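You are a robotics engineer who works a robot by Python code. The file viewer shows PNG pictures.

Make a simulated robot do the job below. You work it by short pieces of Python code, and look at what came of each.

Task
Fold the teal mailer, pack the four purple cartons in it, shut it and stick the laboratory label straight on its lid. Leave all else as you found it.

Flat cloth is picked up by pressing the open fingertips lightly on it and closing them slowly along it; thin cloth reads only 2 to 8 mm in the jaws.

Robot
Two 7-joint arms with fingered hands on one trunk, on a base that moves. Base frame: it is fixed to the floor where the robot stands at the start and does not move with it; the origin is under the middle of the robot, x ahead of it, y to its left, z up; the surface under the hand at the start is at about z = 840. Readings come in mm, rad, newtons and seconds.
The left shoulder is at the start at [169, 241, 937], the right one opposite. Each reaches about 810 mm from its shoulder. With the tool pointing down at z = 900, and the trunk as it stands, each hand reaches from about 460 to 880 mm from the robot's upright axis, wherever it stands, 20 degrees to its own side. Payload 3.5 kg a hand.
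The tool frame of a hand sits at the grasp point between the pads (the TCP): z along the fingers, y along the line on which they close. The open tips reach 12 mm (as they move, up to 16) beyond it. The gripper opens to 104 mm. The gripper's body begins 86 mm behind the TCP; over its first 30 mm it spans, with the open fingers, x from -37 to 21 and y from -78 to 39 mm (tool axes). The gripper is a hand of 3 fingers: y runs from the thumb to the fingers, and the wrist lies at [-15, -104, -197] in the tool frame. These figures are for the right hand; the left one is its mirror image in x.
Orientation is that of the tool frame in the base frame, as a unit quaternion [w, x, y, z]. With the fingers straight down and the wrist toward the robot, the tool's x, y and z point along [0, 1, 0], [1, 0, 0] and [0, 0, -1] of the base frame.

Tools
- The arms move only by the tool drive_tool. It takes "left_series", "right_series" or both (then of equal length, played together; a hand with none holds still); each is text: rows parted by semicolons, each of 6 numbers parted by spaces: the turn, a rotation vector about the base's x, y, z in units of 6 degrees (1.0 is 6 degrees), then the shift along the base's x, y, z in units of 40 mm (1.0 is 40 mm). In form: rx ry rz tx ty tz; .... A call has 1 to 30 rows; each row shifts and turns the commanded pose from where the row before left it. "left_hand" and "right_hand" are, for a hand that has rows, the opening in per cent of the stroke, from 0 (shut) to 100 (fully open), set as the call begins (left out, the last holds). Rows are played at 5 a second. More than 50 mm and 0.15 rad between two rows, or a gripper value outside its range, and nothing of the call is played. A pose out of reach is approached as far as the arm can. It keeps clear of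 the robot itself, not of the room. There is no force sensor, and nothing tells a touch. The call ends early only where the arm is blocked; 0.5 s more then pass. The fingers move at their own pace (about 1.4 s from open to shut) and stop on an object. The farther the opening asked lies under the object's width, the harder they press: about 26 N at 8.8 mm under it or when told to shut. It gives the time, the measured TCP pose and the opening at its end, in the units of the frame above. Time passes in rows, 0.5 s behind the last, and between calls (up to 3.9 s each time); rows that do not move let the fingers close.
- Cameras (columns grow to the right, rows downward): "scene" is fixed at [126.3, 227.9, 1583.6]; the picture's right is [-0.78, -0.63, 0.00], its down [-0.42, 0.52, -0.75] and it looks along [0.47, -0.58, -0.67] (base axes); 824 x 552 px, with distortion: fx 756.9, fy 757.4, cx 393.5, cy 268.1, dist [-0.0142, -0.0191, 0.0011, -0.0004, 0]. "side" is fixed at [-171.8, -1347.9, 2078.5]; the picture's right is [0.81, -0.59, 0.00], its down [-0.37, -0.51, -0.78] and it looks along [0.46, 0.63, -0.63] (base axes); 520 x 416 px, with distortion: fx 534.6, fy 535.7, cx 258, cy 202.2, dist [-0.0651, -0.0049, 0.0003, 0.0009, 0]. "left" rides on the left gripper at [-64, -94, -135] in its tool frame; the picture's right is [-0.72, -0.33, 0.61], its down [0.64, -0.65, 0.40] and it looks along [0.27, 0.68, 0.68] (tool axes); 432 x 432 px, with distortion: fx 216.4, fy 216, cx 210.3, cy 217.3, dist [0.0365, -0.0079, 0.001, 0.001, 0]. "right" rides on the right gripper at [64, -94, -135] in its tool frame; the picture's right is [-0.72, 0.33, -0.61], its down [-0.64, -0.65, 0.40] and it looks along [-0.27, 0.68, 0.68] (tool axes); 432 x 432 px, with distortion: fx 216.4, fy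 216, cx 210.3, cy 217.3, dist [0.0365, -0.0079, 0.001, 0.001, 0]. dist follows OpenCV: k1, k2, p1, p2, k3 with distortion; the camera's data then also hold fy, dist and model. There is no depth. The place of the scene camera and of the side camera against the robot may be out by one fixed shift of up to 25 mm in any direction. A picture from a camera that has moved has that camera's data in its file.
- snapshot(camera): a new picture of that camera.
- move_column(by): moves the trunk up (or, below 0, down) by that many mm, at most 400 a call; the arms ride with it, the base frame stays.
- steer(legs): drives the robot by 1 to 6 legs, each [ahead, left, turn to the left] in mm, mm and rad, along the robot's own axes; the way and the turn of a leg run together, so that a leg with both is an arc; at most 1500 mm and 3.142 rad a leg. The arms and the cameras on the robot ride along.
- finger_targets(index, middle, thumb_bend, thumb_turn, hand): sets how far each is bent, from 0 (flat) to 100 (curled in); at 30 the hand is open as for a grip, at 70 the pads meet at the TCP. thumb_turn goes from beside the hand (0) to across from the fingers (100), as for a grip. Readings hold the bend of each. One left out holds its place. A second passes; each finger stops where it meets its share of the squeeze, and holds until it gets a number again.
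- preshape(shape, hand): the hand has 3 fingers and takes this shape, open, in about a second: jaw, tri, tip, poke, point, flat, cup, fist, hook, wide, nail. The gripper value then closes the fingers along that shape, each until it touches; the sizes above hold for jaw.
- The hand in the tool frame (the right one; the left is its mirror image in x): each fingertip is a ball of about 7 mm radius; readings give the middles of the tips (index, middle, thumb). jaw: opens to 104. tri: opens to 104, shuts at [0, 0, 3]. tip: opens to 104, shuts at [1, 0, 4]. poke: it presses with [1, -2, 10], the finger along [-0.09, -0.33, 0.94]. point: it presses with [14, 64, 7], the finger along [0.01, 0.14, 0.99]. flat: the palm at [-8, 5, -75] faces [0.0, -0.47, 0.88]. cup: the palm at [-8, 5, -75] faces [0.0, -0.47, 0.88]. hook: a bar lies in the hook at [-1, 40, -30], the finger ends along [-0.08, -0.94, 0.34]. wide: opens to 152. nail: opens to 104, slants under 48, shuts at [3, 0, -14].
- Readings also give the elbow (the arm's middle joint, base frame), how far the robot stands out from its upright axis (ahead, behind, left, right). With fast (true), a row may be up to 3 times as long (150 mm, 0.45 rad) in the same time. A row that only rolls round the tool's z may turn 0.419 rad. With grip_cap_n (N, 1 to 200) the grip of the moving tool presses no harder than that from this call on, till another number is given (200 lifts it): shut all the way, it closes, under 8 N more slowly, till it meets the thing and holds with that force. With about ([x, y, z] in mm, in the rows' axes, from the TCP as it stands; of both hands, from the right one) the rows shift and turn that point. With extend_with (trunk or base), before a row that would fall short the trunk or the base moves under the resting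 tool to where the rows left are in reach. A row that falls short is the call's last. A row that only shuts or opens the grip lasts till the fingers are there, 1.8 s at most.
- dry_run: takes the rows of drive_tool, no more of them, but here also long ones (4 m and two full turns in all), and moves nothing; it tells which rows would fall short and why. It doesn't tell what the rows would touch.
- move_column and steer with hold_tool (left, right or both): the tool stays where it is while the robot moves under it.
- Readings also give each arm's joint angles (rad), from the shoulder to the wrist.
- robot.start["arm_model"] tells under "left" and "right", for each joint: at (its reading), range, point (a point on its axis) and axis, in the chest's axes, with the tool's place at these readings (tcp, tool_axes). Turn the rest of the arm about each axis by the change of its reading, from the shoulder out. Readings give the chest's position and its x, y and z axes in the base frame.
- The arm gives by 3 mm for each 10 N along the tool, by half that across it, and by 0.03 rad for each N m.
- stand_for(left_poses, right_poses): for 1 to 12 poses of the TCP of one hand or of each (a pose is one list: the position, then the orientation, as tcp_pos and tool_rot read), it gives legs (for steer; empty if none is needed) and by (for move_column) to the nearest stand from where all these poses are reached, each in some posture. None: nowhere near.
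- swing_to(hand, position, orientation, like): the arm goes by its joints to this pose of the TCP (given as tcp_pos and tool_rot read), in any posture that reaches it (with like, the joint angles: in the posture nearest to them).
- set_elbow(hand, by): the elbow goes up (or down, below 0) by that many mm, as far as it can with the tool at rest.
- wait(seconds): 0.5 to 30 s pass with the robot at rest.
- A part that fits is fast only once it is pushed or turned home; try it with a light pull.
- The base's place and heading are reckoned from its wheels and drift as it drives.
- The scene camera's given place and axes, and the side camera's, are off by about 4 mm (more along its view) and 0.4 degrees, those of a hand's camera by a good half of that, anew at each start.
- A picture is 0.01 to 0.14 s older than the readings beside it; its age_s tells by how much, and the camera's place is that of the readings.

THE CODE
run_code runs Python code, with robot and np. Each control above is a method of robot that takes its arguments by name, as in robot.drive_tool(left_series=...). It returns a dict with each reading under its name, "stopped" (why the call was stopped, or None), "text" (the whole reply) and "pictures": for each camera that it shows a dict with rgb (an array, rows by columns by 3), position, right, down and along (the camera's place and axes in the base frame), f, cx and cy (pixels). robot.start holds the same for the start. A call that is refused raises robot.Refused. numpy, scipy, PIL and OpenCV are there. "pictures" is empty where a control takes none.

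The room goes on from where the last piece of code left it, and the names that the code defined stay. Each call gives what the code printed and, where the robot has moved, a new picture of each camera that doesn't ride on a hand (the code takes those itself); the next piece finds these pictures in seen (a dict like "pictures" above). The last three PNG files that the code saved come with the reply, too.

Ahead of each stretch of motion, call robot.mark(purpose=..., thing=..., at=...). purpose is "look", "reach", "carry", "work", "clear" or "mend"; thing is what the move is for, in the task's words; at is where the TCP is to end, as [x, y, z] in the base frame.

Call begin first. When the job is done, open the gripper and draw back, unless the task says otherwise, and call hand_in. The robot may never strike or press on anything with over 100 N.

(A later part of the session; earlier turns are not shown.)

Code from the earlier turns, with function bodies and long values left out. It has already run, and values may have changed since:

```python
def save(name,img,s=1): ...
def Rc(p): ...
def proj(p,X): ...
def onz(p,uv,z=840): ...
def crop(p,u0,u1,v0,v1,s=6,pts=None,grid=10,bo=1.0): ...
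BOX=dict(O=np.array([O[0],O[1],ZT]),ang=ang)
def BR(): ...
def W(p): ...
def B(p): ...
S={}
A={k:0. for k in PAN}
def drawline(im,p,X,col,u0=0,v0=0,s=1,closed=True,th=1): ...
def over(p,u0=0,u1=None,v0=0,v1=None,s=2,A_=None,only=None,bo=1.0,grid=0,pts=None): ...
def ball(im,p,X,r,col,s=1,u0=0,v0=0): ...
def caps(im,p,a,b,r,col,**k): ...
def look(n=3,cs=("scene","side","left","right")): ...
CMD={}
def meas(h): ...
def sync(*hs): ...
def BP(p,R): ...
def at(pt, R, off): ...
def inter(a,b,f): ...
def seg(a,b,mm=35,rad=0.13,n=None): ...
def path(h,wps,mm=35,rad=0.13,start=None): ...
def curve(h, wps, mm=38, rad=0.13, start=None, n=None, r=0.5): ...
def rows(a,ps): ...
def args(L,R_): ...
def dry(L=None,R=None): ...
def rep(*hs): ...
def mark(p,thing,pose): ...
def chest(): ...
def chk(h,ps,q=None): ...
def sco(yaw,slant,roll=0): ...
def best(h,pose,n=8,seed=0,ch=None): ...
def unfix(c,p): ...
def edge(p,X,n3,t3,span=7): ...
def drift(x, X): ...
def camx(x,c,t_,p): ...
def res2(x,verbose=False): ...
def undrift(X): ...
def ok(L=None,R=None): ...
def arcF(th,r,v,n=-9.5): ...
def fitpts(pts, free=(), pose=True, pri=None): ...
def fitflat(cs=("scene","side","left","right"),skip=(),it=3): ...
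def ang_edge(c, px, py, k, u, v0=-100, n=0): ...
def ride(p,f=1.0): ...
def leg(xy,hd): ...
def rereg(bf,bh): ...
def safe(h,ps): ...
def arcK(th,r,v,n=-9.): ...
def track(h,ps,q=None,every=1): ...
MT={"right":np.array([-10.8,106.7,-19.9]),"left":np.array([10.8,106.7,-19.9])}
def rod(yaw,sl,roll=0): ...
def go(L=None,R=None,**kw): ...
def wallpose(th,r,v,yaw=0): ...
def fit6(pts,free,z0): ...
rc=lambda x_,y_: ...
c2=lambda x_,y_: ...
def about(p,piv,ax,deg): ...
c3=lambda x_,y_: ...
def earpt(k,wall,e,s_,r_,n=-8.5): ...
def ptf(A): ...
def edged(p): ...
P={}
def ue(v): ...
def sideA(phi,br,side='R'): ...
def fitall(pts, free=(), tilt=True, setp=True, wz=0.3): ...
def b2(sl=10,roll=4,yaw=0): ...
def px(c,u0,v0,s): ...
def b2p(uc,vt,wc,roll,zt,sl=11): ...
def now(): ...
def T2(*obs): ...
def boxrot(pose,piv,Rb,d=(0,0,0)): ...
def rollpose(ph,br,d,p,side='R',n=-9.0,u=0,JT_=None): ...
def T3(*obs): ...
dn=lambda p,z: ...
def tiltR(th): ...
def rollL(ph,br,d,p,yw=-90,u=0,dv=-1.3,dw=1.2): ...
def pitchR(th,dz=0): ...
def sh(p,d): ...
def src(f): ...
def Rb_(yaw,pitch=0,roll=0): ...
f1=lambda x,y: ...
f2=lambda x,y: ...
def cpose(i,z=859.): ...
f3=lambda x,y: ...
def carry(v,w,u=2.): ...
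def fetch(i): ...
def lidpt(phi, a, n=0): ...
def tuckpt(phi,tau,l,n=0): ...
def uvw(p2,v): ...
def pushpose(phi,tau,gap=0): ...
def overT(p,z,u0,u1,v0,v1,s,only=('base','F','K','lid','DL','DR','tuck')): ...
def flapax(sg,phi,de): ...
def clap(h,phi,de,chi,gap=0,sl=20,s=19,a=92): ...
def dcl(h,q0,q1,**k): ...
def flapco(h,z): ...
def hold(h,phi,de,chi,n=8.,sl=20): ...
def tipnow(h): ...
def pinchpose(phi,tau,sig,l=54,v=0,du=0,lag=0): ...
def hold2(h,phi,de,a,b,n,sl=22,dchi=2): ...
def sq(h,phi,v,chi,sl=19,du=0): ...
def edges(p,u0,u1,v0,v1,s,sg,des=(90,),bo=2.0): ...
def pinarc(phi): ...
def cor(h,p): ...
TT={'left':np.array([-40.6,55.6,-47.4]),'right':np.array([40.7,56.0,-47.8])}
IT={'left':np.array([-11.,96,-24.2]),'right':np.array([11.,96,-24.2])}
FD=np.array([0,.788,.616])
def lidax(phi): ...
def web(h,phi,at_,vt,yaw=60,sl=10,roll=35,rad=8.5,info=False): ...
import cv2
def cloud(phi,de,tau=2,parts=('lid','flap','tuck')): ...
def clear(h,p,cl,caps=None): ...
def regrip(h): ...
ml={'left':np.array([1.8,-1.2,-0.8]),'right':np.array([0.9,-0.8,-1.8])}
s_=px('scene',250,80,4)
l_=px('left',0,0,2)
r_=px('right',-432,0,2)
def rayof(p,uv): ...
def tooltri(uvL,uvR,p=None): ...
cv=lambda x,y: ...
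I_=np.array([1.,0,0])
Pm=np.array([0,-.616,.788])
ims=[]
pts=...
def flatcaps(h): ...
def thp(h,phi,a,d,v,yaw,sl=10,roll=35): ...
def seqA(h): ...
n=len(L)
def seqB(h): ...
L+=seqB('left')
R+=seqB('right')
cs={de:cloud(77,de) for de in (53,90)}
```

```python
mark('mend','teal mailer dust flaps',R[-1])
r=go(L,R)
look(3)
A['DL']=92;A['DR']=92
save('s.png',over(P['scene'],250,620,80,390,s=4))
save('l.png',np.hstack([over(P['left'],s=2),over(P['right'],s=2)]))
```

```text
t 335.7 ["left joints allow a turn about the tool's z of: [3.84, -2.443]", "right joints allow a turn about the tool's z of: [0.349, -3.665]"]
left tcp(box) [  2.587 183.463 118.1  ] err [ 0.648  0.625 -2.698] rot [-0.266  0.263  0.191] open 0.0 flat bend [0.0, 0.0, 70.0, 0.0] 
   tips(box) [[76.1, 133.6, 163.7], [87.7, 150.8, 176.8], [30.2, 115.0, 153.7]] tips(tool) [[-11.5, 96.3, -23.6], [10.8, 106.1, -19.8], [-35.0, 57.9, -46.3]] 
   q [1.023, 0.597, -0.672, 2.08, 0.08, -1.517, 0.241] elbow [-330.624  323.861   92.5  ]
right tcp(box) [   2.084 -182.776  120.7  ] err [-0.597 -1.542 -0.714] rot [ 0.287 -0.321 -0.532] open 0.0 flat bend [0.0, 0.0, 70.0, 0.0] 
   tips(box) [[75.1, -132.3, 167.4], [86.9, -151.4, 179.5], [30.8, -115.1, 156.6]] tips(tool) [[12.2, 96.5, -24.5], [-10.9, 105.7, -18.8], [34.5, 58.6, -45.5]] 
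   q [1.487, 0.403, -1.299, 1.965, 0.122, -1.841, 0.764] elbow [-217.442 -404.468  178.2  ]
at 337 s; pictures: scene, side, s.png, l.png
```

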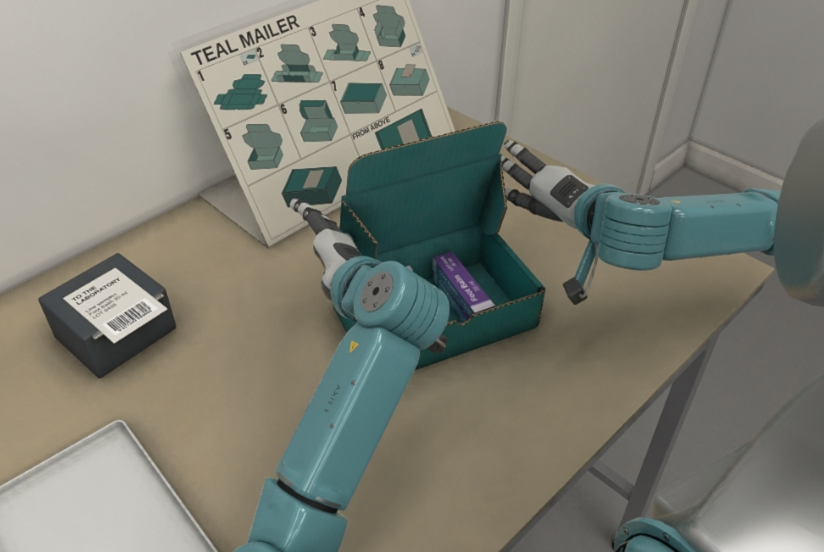

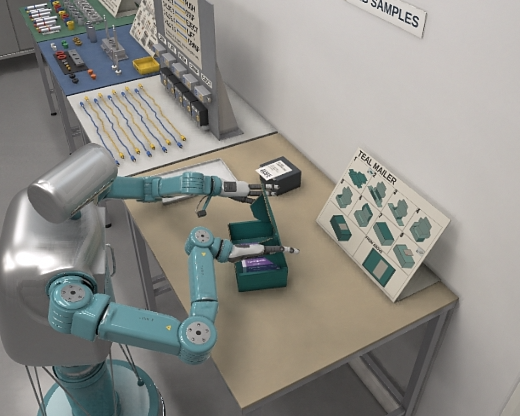

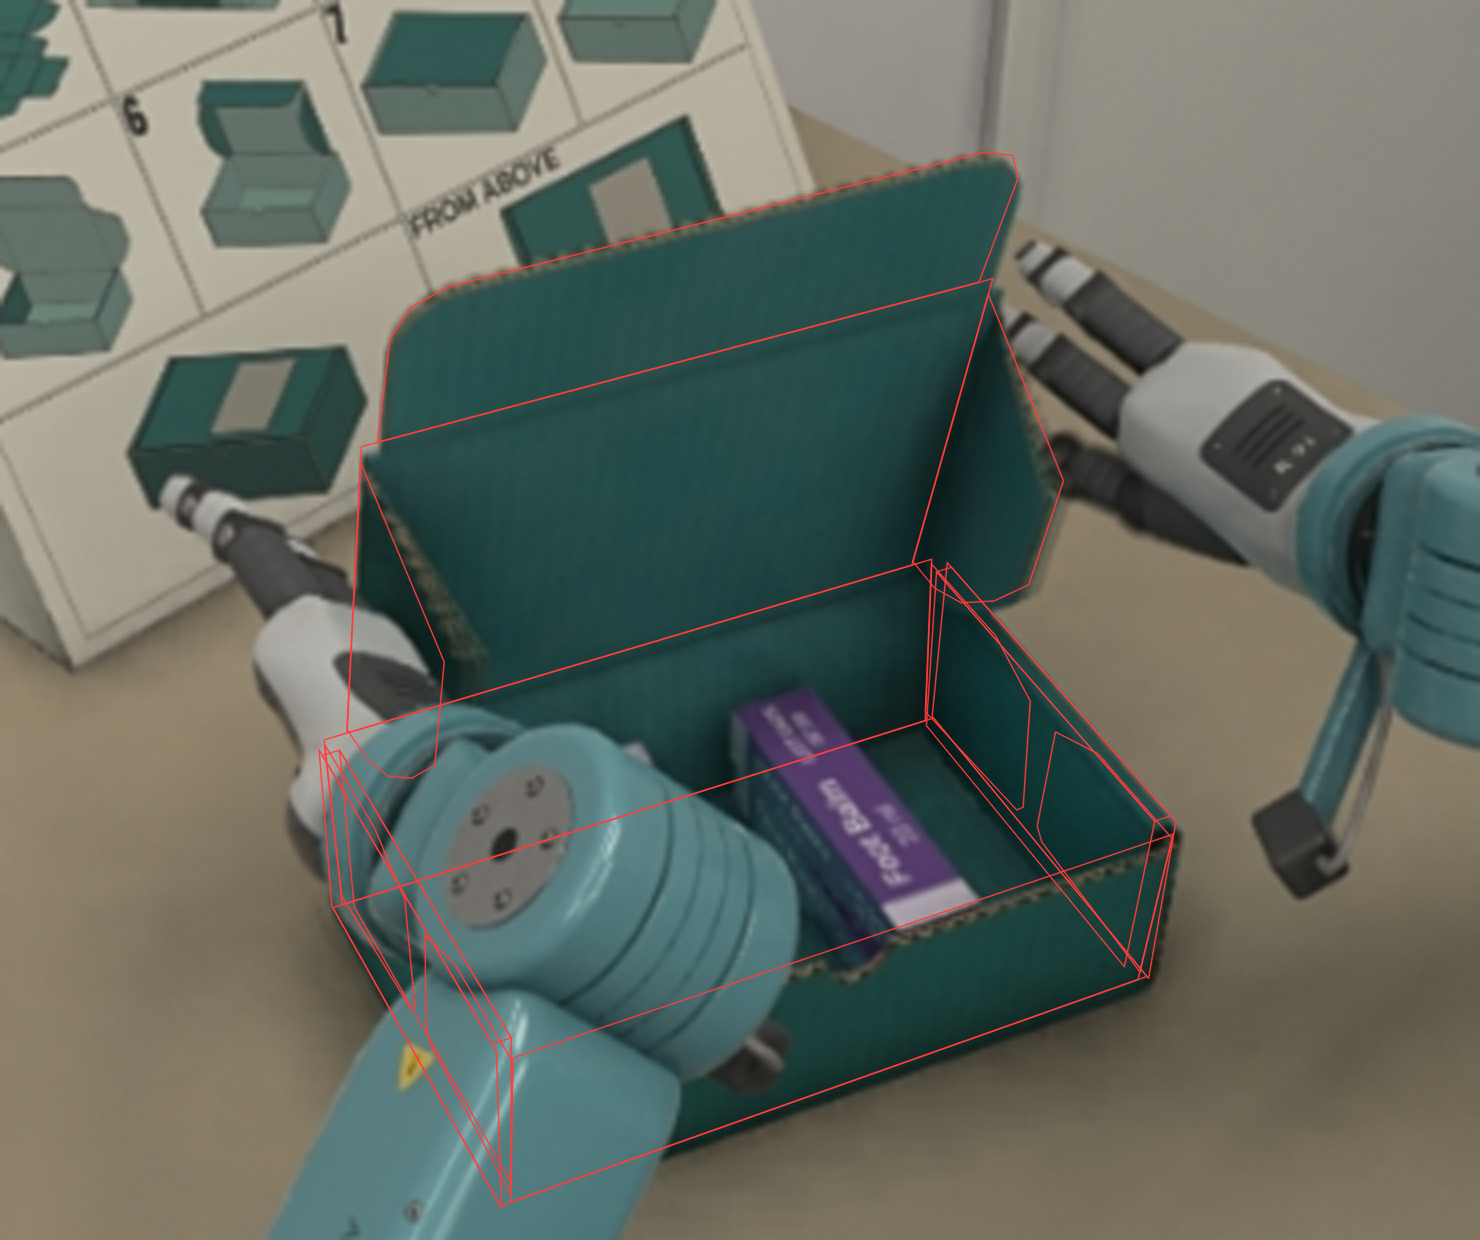

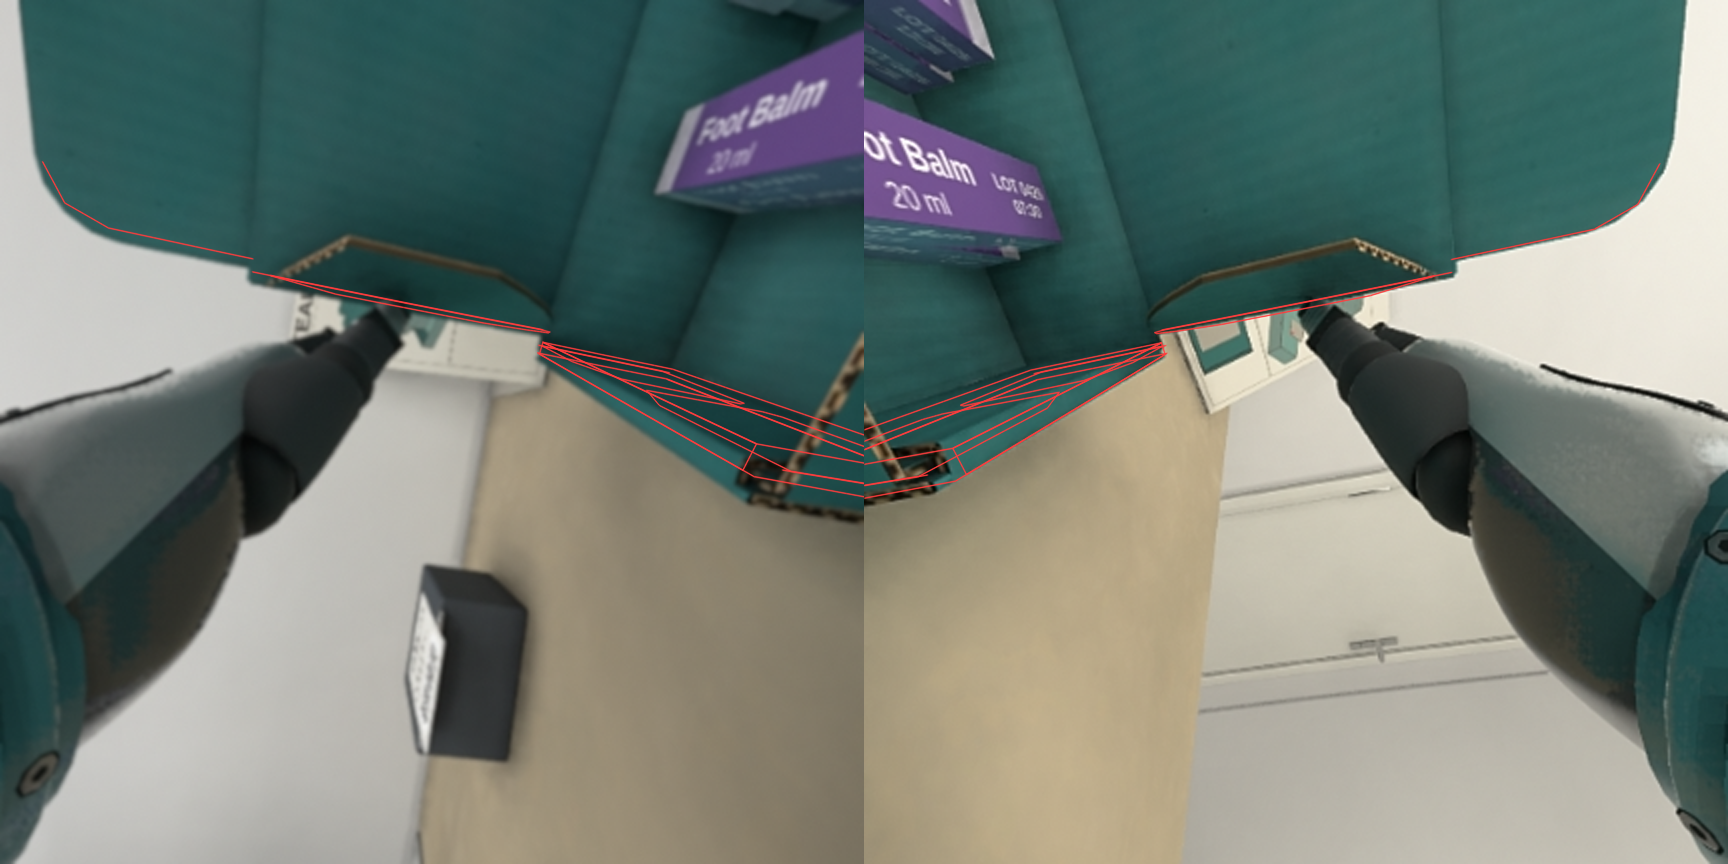

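```python
pts=[s_('base',-72,-117.5,0,1152,985),s_('F',-143,-114,0,1178,845),
 s_('lid',284,106,0,366,458),s_('DR',256,-168,0,1060,487),s_('DR',205,-168,0,1030,590),s_('DL',256,168,0,480,668),
 l_('lid',284,106,0,249,279),l_('DL',256,168,0,349,236),l_('DL',205,168,0,500,272),
 r_('lid',284,-106,0,1456,273),r_('DR',256,-168,0,1357,240),r_('DR',205,-168,0,1204,274)]
A['DL']=100;A['DR']=100
z=fitall(pts,free=('lid','DL','DR'),tilt=False,setp=False)
A.update(zip(('lid','DL','DR'),z[6:]))
print('phi',180-A['K']-A['lid'])
save('s.png',over(P['scene'],300,560,100,330,s=5))
save('l.png',np.hstack([over(P['left'],110,300,100,200,s=5,bo=1.6),over(P['right'],130,320,100,200,s=5,bo=1.6)]))
save('l2.png',np.hstack([crop(P['left'],150,240,110,190,s=10,bo=2.2,grid=0),crop(P['right'],185,275,110,190,s=10,bo=2.2,grid=0)]))
print(S['left_fingertips'],S['right_fingertips'])
```

```text
d [-3.3  0.8 -0. ] yaw/pitch/roll [-0.5  0.  -0. ] {'lid': 19.4, 'DL': 108.2, 'DR': 106.0}
res [('scDR', [-8.6, 4.5]), ('scDR', [-9.9, 3.9]), ('scDL', [4.7, -3.4]), ('lelid', [0.1, -3.0]), ('riDR', [-0.2, 1.8])]
phi 75.21958912327896
[[-11.5, 96.3, -23.6], [10.8, 106.1, -19.8], [-35.0, 57.9, -46.3]] [[12.2, 96.5, -24.5], [-10.9, 105.7, -18.8], [34.5, 58.6, -45.5]]
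at 337 s; pictures: s.png, l.png, l2.png
```

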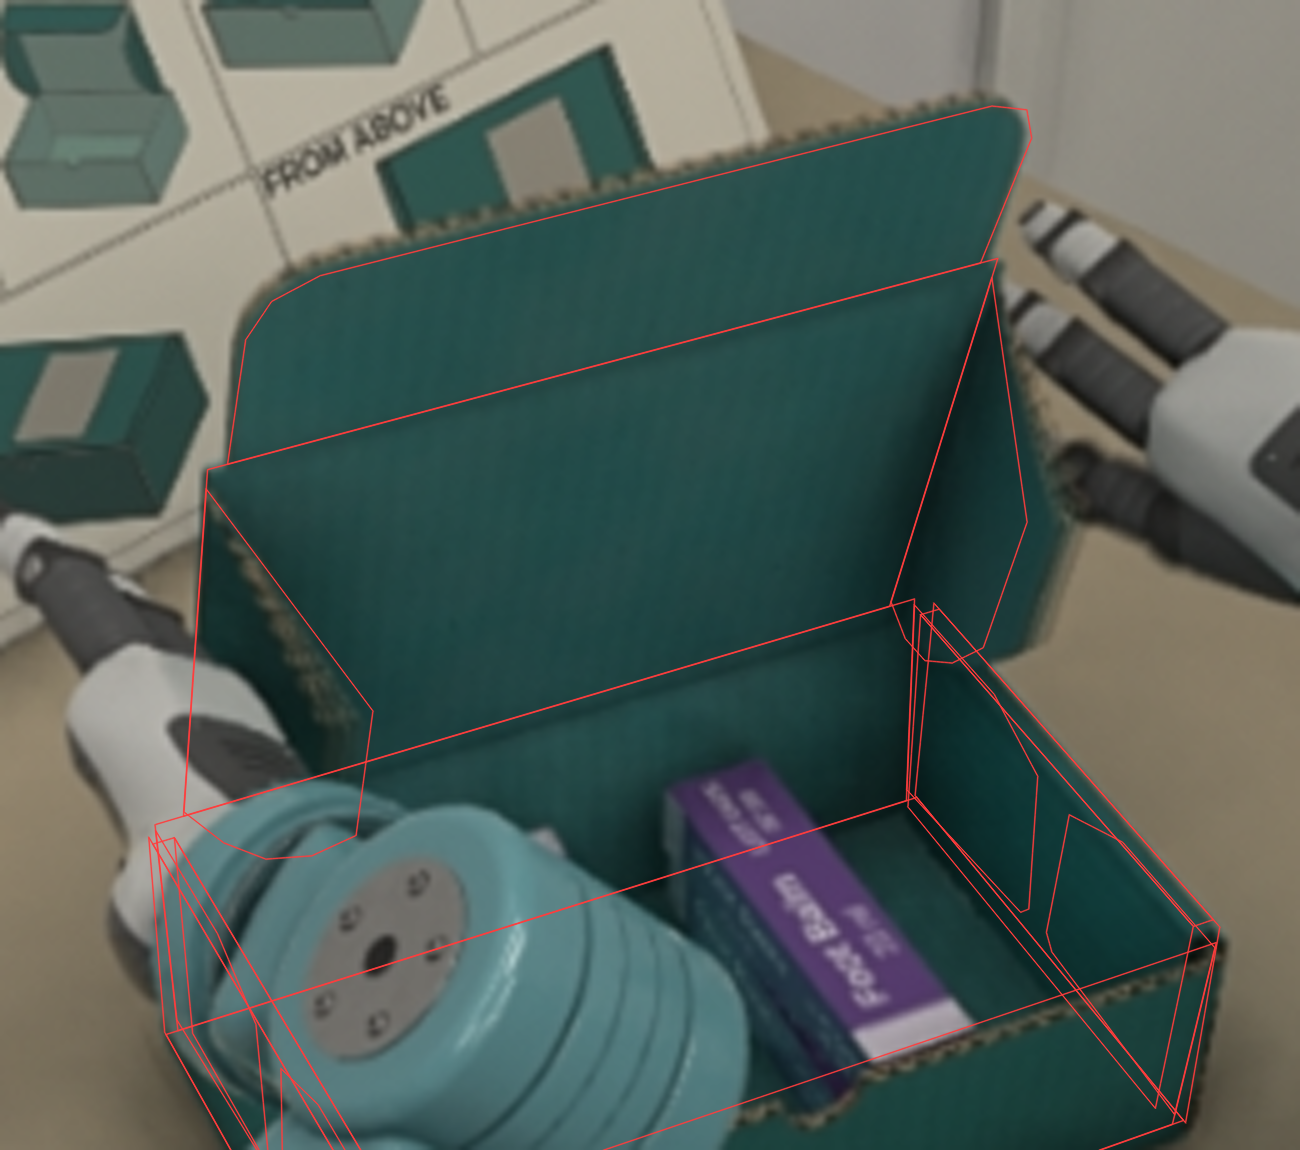

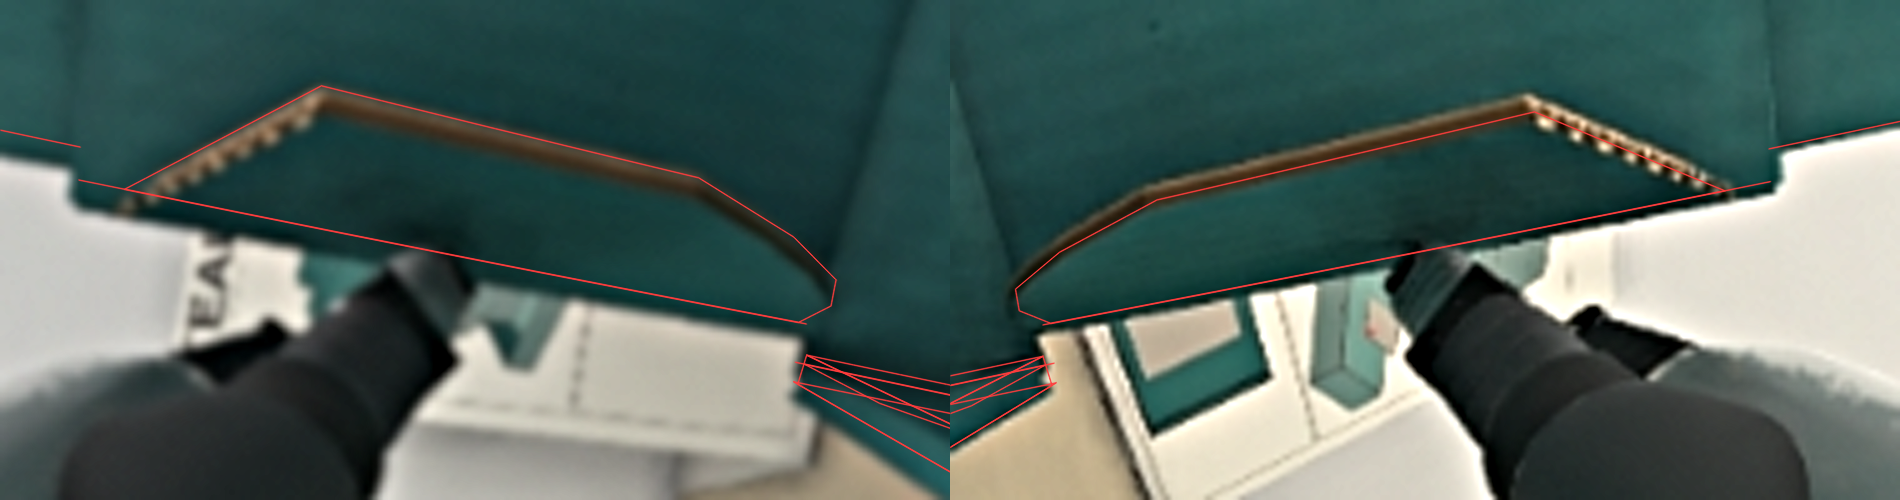

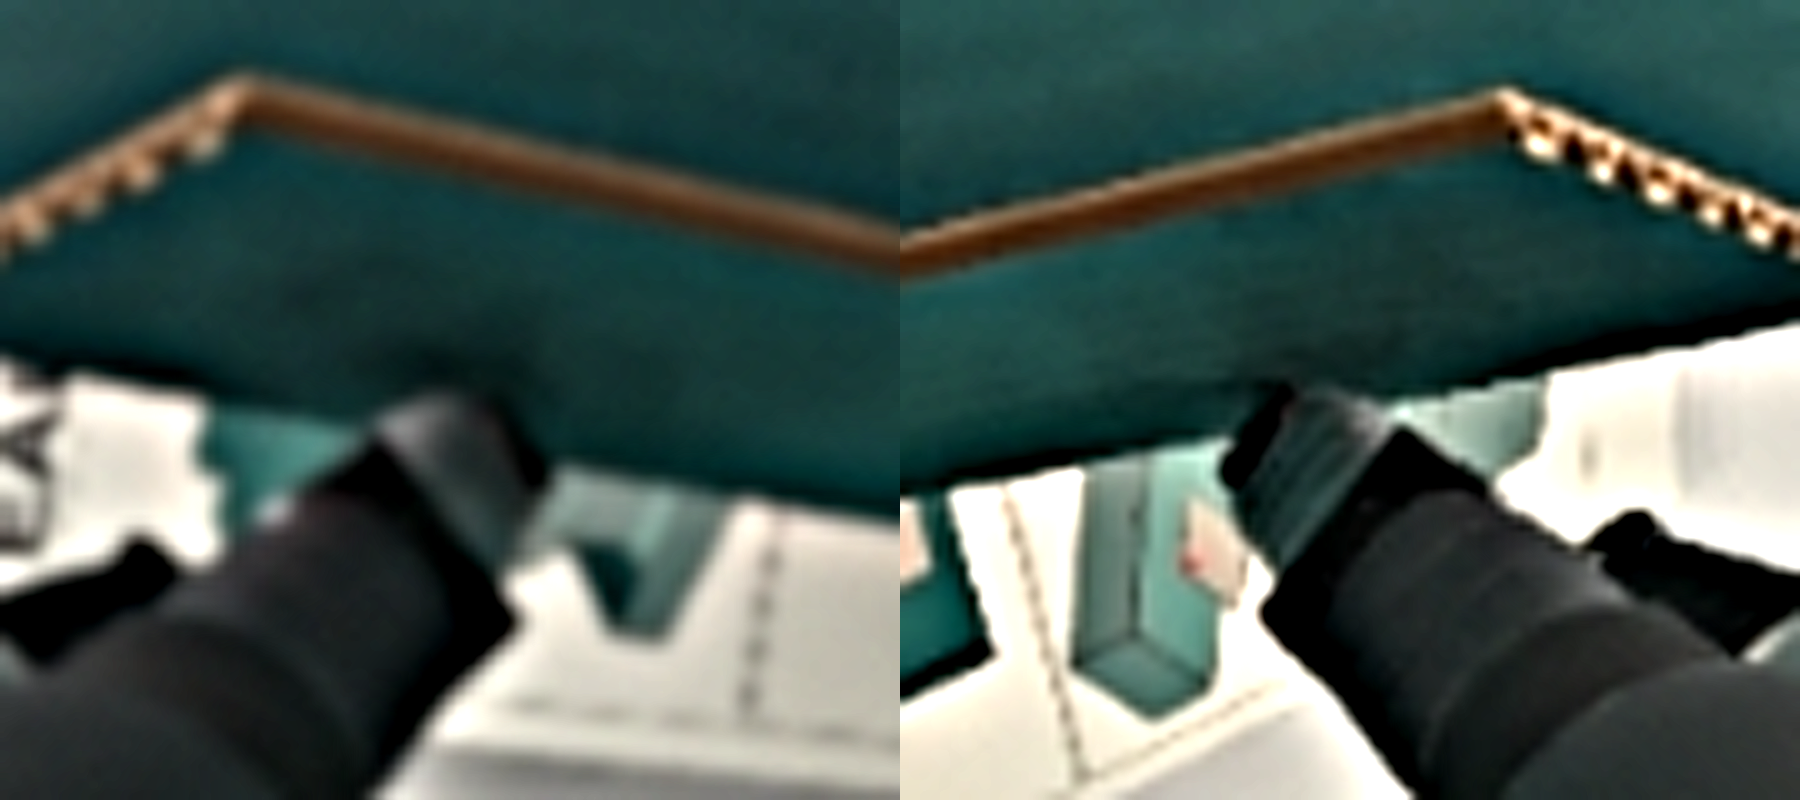

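```python
look(3)
r=robot.snapshot(camera='left'); print({k:v for k,v in r.items() if 'tips' in k or 'bend' in k or k=='t'})
save('s.png',over(P['scene'],300,560,100,330,s=5))
save('l.png',np.hstack([over(P['left'],110,300,100,200,s=5,bo=1.6),over(P['right'],130,320,100,200,s=5,bo=1.6)]))
print(r['text'][:1500])
```

```text
{}
taken
at 337 s; pictures: s.png, l.png
```

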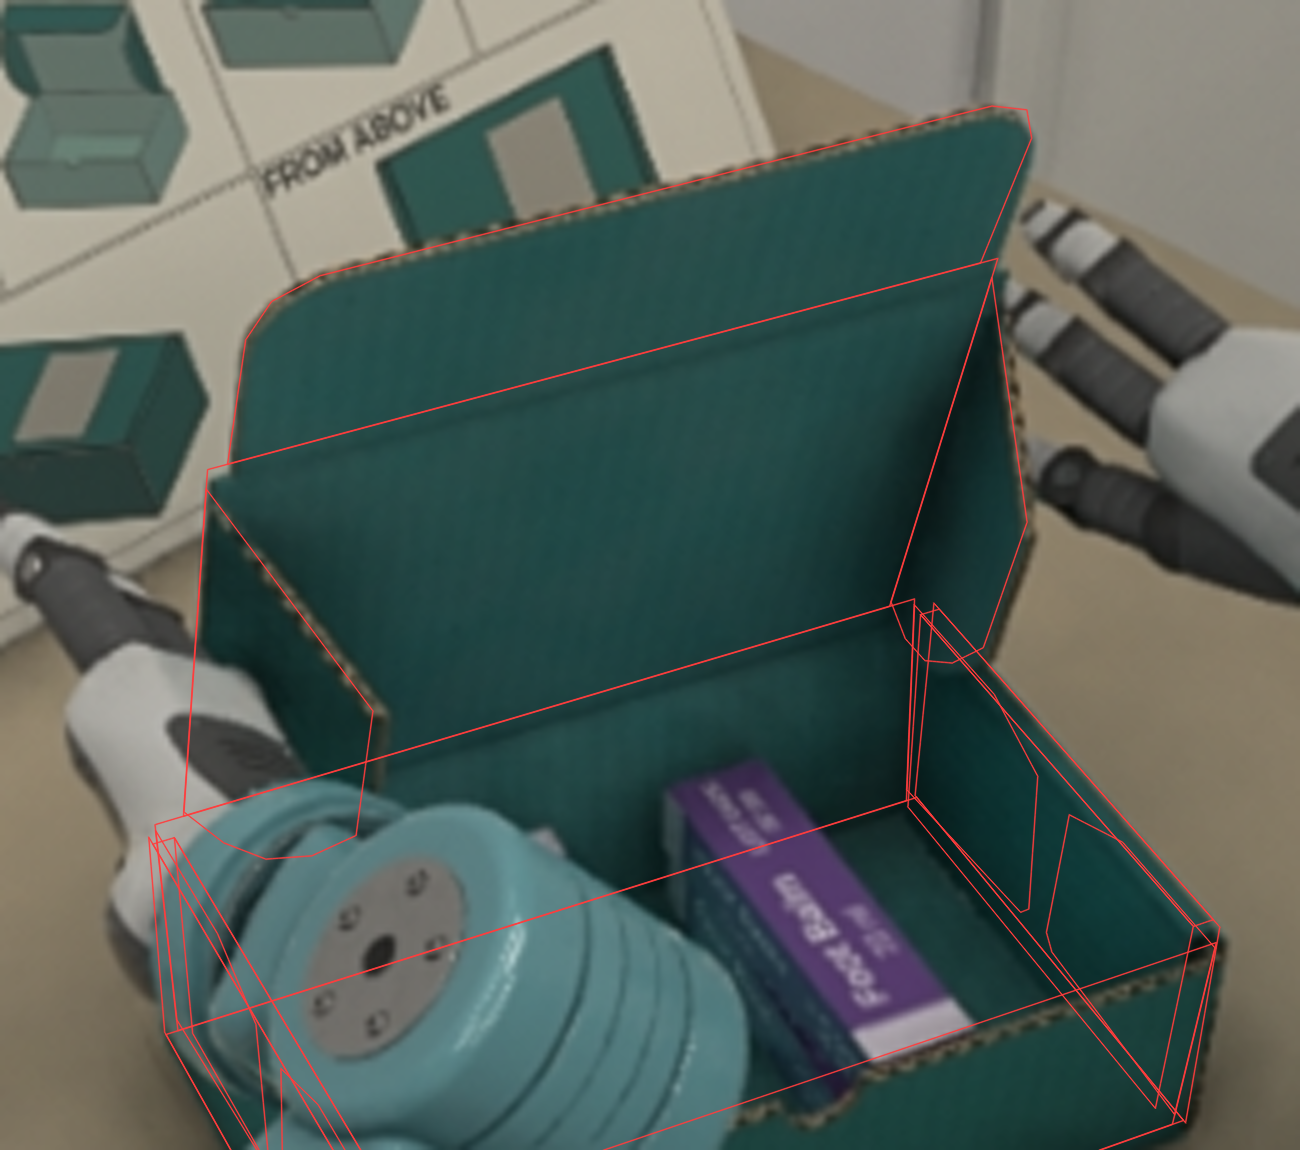

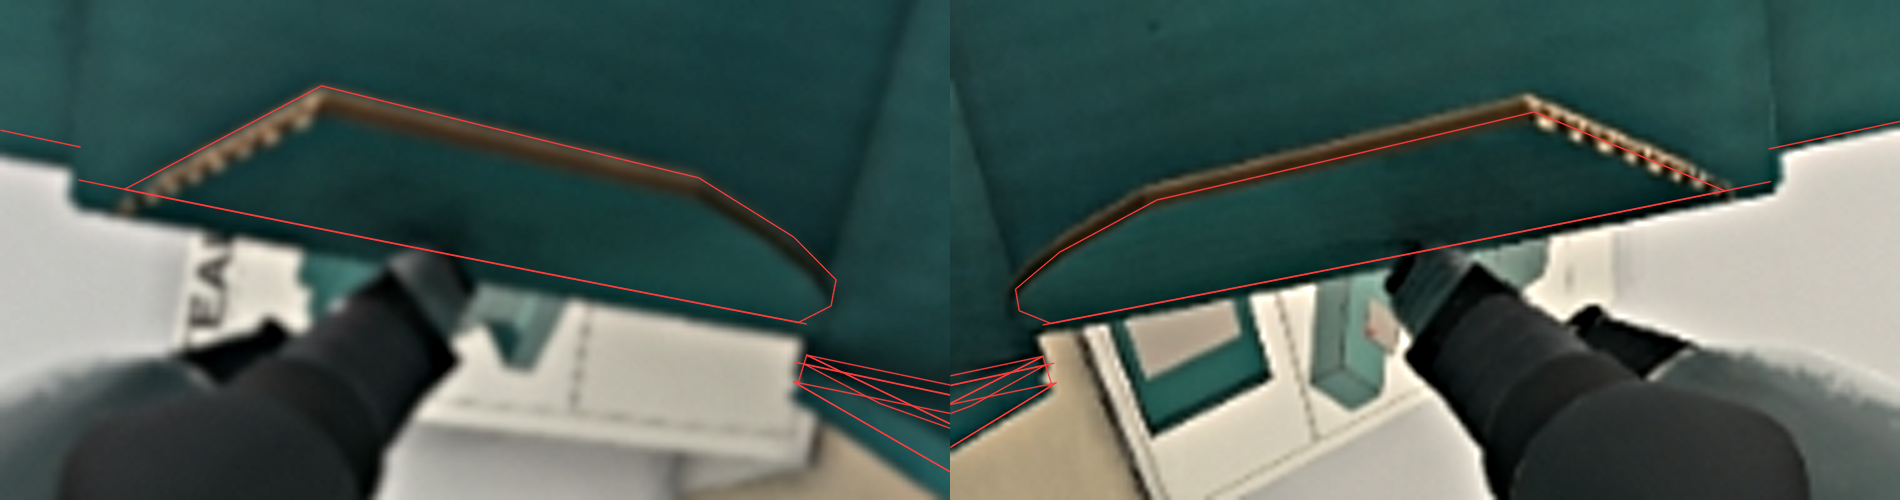

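```python
BOX['O']=W([-2,0.4,0]); 
A['lid']=94.6-75.3
def seqC(h,n=8):
    o=[]
    for i in range(n):
        f=(i+1)/n
        o.append(thp(h,75.3,89,25.6-2.0*f,108.7+2.5*min(1,2*f),-3+58*f))
    return o
L=seqC('left');R=seqC('right')
cs=cloud(75.3,100)
for p in L:
    q=(p[0]+BR()@ml['left'],p[1])
    print(B(q[0]+q[1]@IT['left']).round(),B(q[0]+q[1]@TT['left']).round(),clear('left',q,cs))
for phi in (75.3,65,55,45,35,25): web('left',phi,89,111,yaw=55,rad=9.5,info=True)
print(B(CMD['left'][0]+CMD['left'][1]@TT['left']+BR()@ml['left']))
mark('work','teal mailer lid',R[-1])
r=go(L,R)
look(2);look(3)
save('s.png',over(P['scene'],250,620,80,390,s=4))
save('l.png',np.hstack([over(P['left'],s=2),over(P['right'],s=2)]))
```

```text
[ 81. 126. 166.] [ 30. 109. 152.] {'index': 'flap 13', 'middle': 'lid 29', 'thumb': 'flap -1', 'palm': 'flap 26', 'cam': 'flap 114'}
[ 83. 120. 166.] [ 31. 110. 152.] {'index': 'flap 11', 'middle': 'flap 27', 'thumb': 'flap -1', 'palm': 'flap 30', 'cam': 'flap 117'}
[ 84. 114. 166.] [ 31. 111. 152.] {'index': 'flap 9', 'middle': 'flap 25', 'thumb': 'flap -0', 'palm': 'flap 33', 'cam': 'flap 120'}
[ 84. 108. 166.] [ 31. 111. 152.] {'index': 'flap 7', 'middle': 'flap 24', 'thumb': 'flap 0', 'palm': 'flap 36', 'cam': 'flap 125'}
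[ 84. 101. 166.] [ 31. 111. 152.] {'index': 'lid 4', 'middle': 'flap 22', 'thumb': 'flap 0', 'palm': 'flap 38', 'cam': 'flap 129'}
[ 82.  95. 166.] [ 32. 111. 152.] {'index': 'flap 2', 'middle': 'flap 20', 'thumb': 'flap 0', 'palm': 'flap 40', 'cam': 'flap 135'}
[ 80.  88. 166.] [ 32. 111. 152.] {'index': 'flap -0', 'middle': 'flap 18', 'thumb': 'flap 0', 'palm': 'flap 40', 'cam': 'flap 140'}
[ 77.  83. 166.] [ 32. 111. 152.] {'index': 'flap -2', 'middle': 'flap 16', 'thumb': 'flap 0', 'palm': 'flap 40', 'cam': 'flap 145'}
left 75.3 thumb d 18.8 thumb [ 37. 111. 154.] itip [ 82.  82. 168.] cross s 37 a 103 nn [0.82 0.53 0.22]
left 65 thumb d 20.8 thumb [ 21. 111. 144.] itip [ 66.  82. 158.] cross s 37 a 97 nn [0.8  0.48 0.37]
left 55 thumb d 21.7 thumb [  9. 111. 133.] itip [ 54.  82. 147.] cross s 36 a 91 nn [0.75 0.41 0.52]
left 45 thumb d 21.6 thumb [ -1. 111. 120.] itip [ 44.  82. 134.] cross s 35 a 85 nn [0.67 0.32 0.67]
left 35 thumb d 20.4 thumb [ -7. 111. 107.] itip [ 38.  82. 121.] cross s 34 a 79 nn [0.56 0.22 0.8 ]
left 25 thumb d 18.2 thumb [-11. 111.  93.] itip [ 34.  82. 107.] cross s 32 a 73 nn [0.42 0.1  0.9 ]
[ 30.148 108.1   152.27 ]
t 339.0 ["left joints allow a turn about the tool's z of: [2.269, -4.712]", "right joints allow a turn about the tool's z of: [0.0, 0.0]"]
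left tcp(box) [ 81.46  172.777 119.5  ] err [ 2.182  0.92  -1.426] rot [-0.519 -0.224 -0.093] open 95.9 flat bend [0.0, 0.0, 32.0, 0.0] 
   tips(box) [[77.1, 85.9, 167.4], [97.9, 83.8, 179.4], [30.8, 112.3, 150.7]] tips(tool) [[-10.2, 95.6, -24.9], [10.8, 106.1, -19.8], [-42.9, 56.1, -47.0]] 
   q [1.239, 0.738, -0.67, 1.368, 1.663, -0.894, -1.283] elbow [-322.6   358.08  150.2 ]
right tcp(box) [  81.302 -169.935  120.1  ] err [ 0.872  0.266 -1.442] rot [-0.009 -0.349  0.027] open 0.0 flat bend [0.0, 0.0, 72.0, 0.0] 
   tips(box) [[77.5, -81.6, 166.2], [98.3, -80.7, 178.3], [35.8, -110.3, 155.9]] tips(tool) [[10.8, 96.3, -23.7], [-10.9, 105.7, -18.8], [35.7, 57.9, -47.7]] 
   q [1.7, 0.777, -1.497, 1.644, 1.216, -0.407, -0.353] elbow [-252.287 -504.497  240.1  ]
at 339 s; pictures: scene, side, s.png, l.png
```

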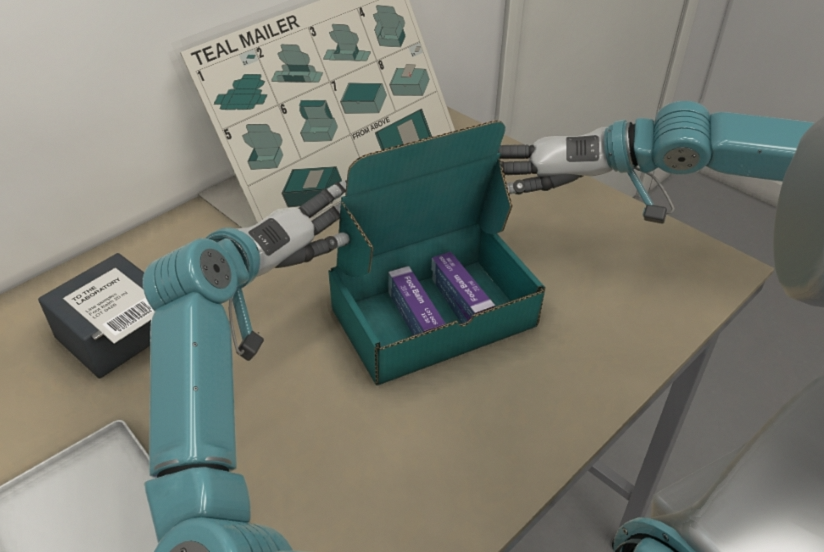

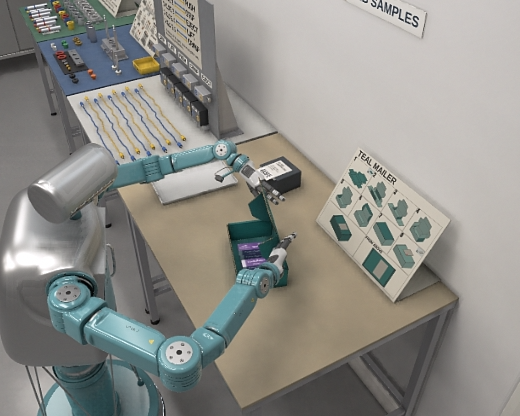

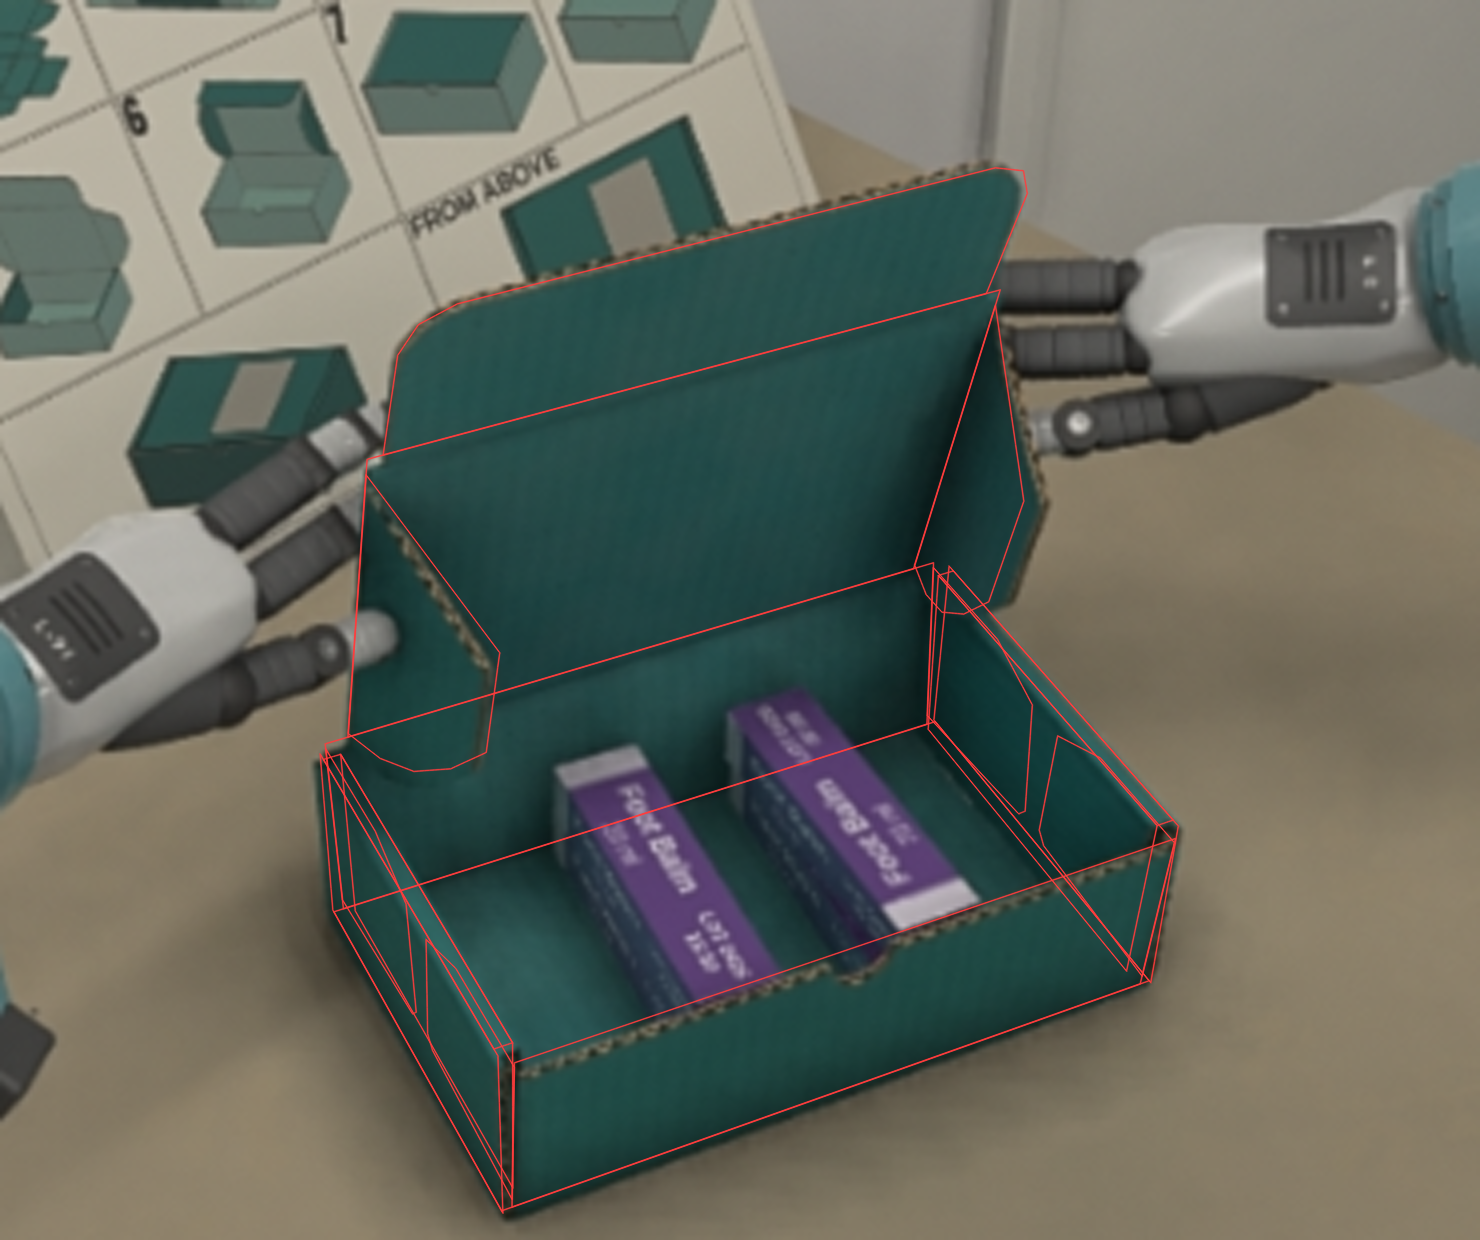

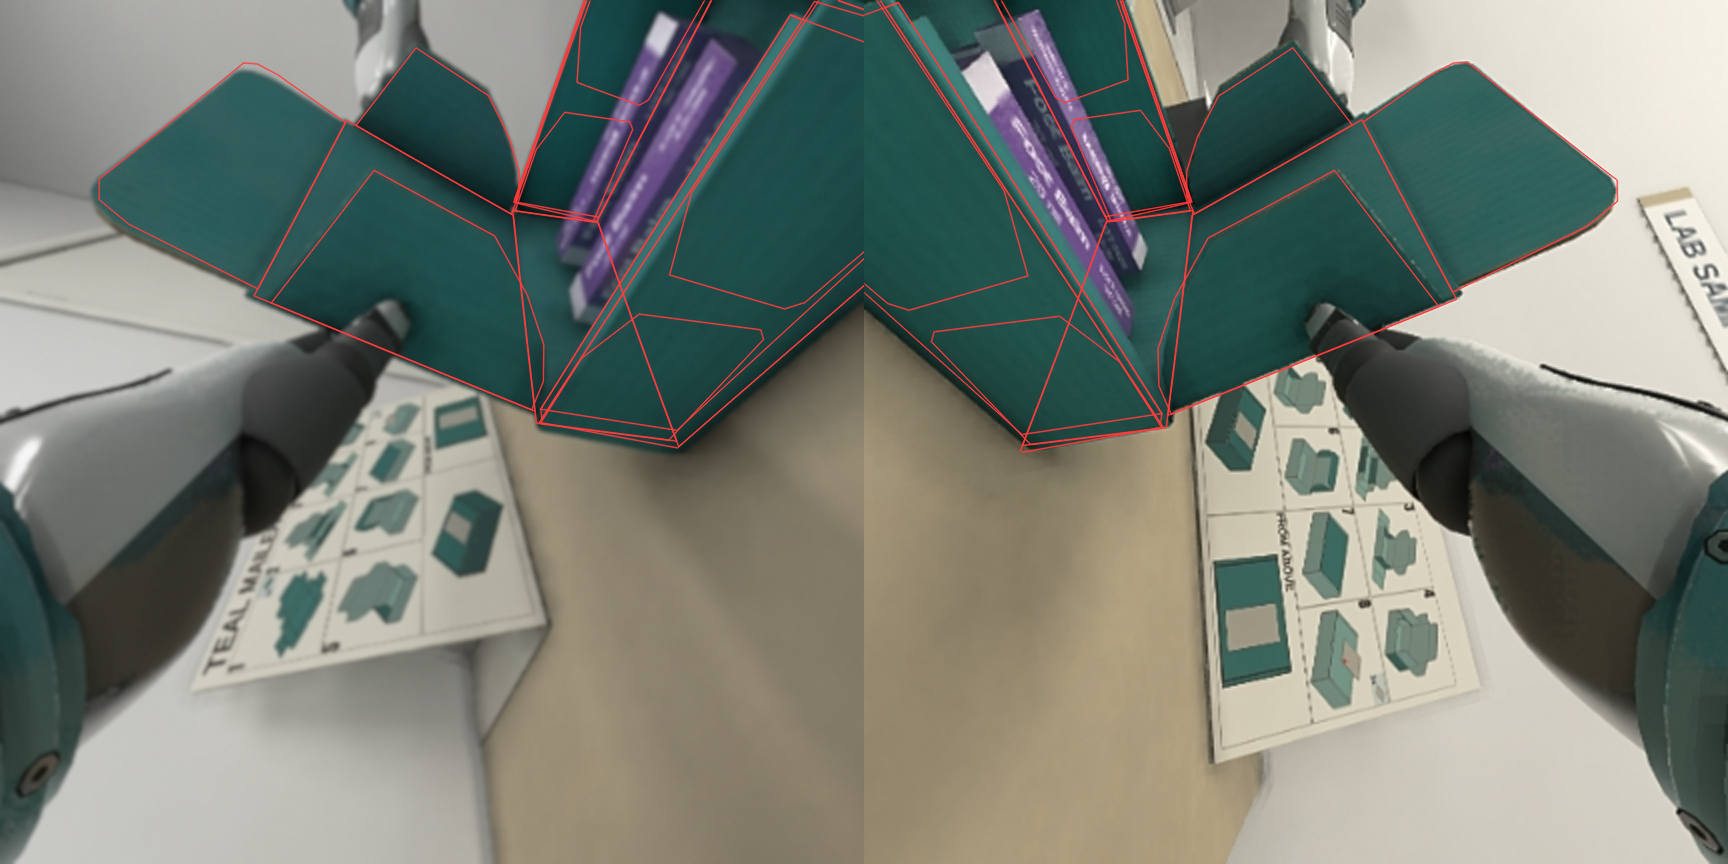

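```python
def low(h,phi,a=89,du=0,rad=6.5): 
    p=cor(h,web(h,phi,a,111.2,yaw=55,rad=rad)); return (p[0]+BR()@[du,0,0],p[1])
print(np.linalg.norm(low('left',75.3,rad=5.6)[0]-CMD['left'][0]))
ph=[72,68,63.5,59,54.5,50]
L=[low('left',p,89-0.5*(i+1),rad=5.6+.15*i) for i,p in enumerate(ph)];R=[low('right',p,89-0.5*(i+1),rad=5.6+.15*i) for i,p in enumerate(ph)]
mark('work','teal mailer lid',R[-1])
r=go(L,R)
look(1);look(3)
A['lid']=94.6-50;A['DL']=A['DR']=100
save('s.png',over(P['scene'],250,620,80,390,s=4))
save('l.png',np.hstack([over(P['left'],s=2),over(P['right'],s=2)]))
```

```text
0.10537826050610594
t 341.0 ["left joints allow a turn about the tool's z of: [2.618, -5.061]", "right joints allow a turn about the tool's z of: [3.142, -0.175]"]
left tcp(box) [ 52.493 171.244  90.6  ] err [ 2.432 -0.613  0.129] rot [-0.442  0.104  0.039] open 0.0 flat bend [0.0, 0.0, 70.0, 0.0] 
   tips(box) [[47.4, 82.6, 138.0], [69.4, 82.2, 150.2], [4.5, 111.0, 124.1]] tips(tool) [[-12.0, 96.7, -25.2], [10.8, 106.1, -19.8], [-39.9, 57.0, -47.1]] 
   q [1.103, 0.817, -0.648, 1.522, 1.655, -0.82, -1.248] elbow [-347.864  373.93   131.9  ]
right tcp(box) [  50.623 -170.096   92.5  ] err [-0.526  0.106  1.466] rot [ 0.418 -0.322  0.19 ] open 95.9 flat bend [1.0, 0.0, 73.0, 0.0] 
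   tips(box) [[45.0, -83.1, 138.3], [67.4, -81.3, 151.4], [5.0, -111.9, 131.2]] tips(tool) [[12.1, 94.7, -24.2], [-10.9, 105.7, -18.8], [33.9, 57.9, -49.6]] 
   q [1.583, 0.836, -1.443, 1.78, 0.983, -0.417, -0.176] elbow [-264.481 -517.343  212.8  ]
at 341 s; pictures: scene, side, s.png, l.png
```

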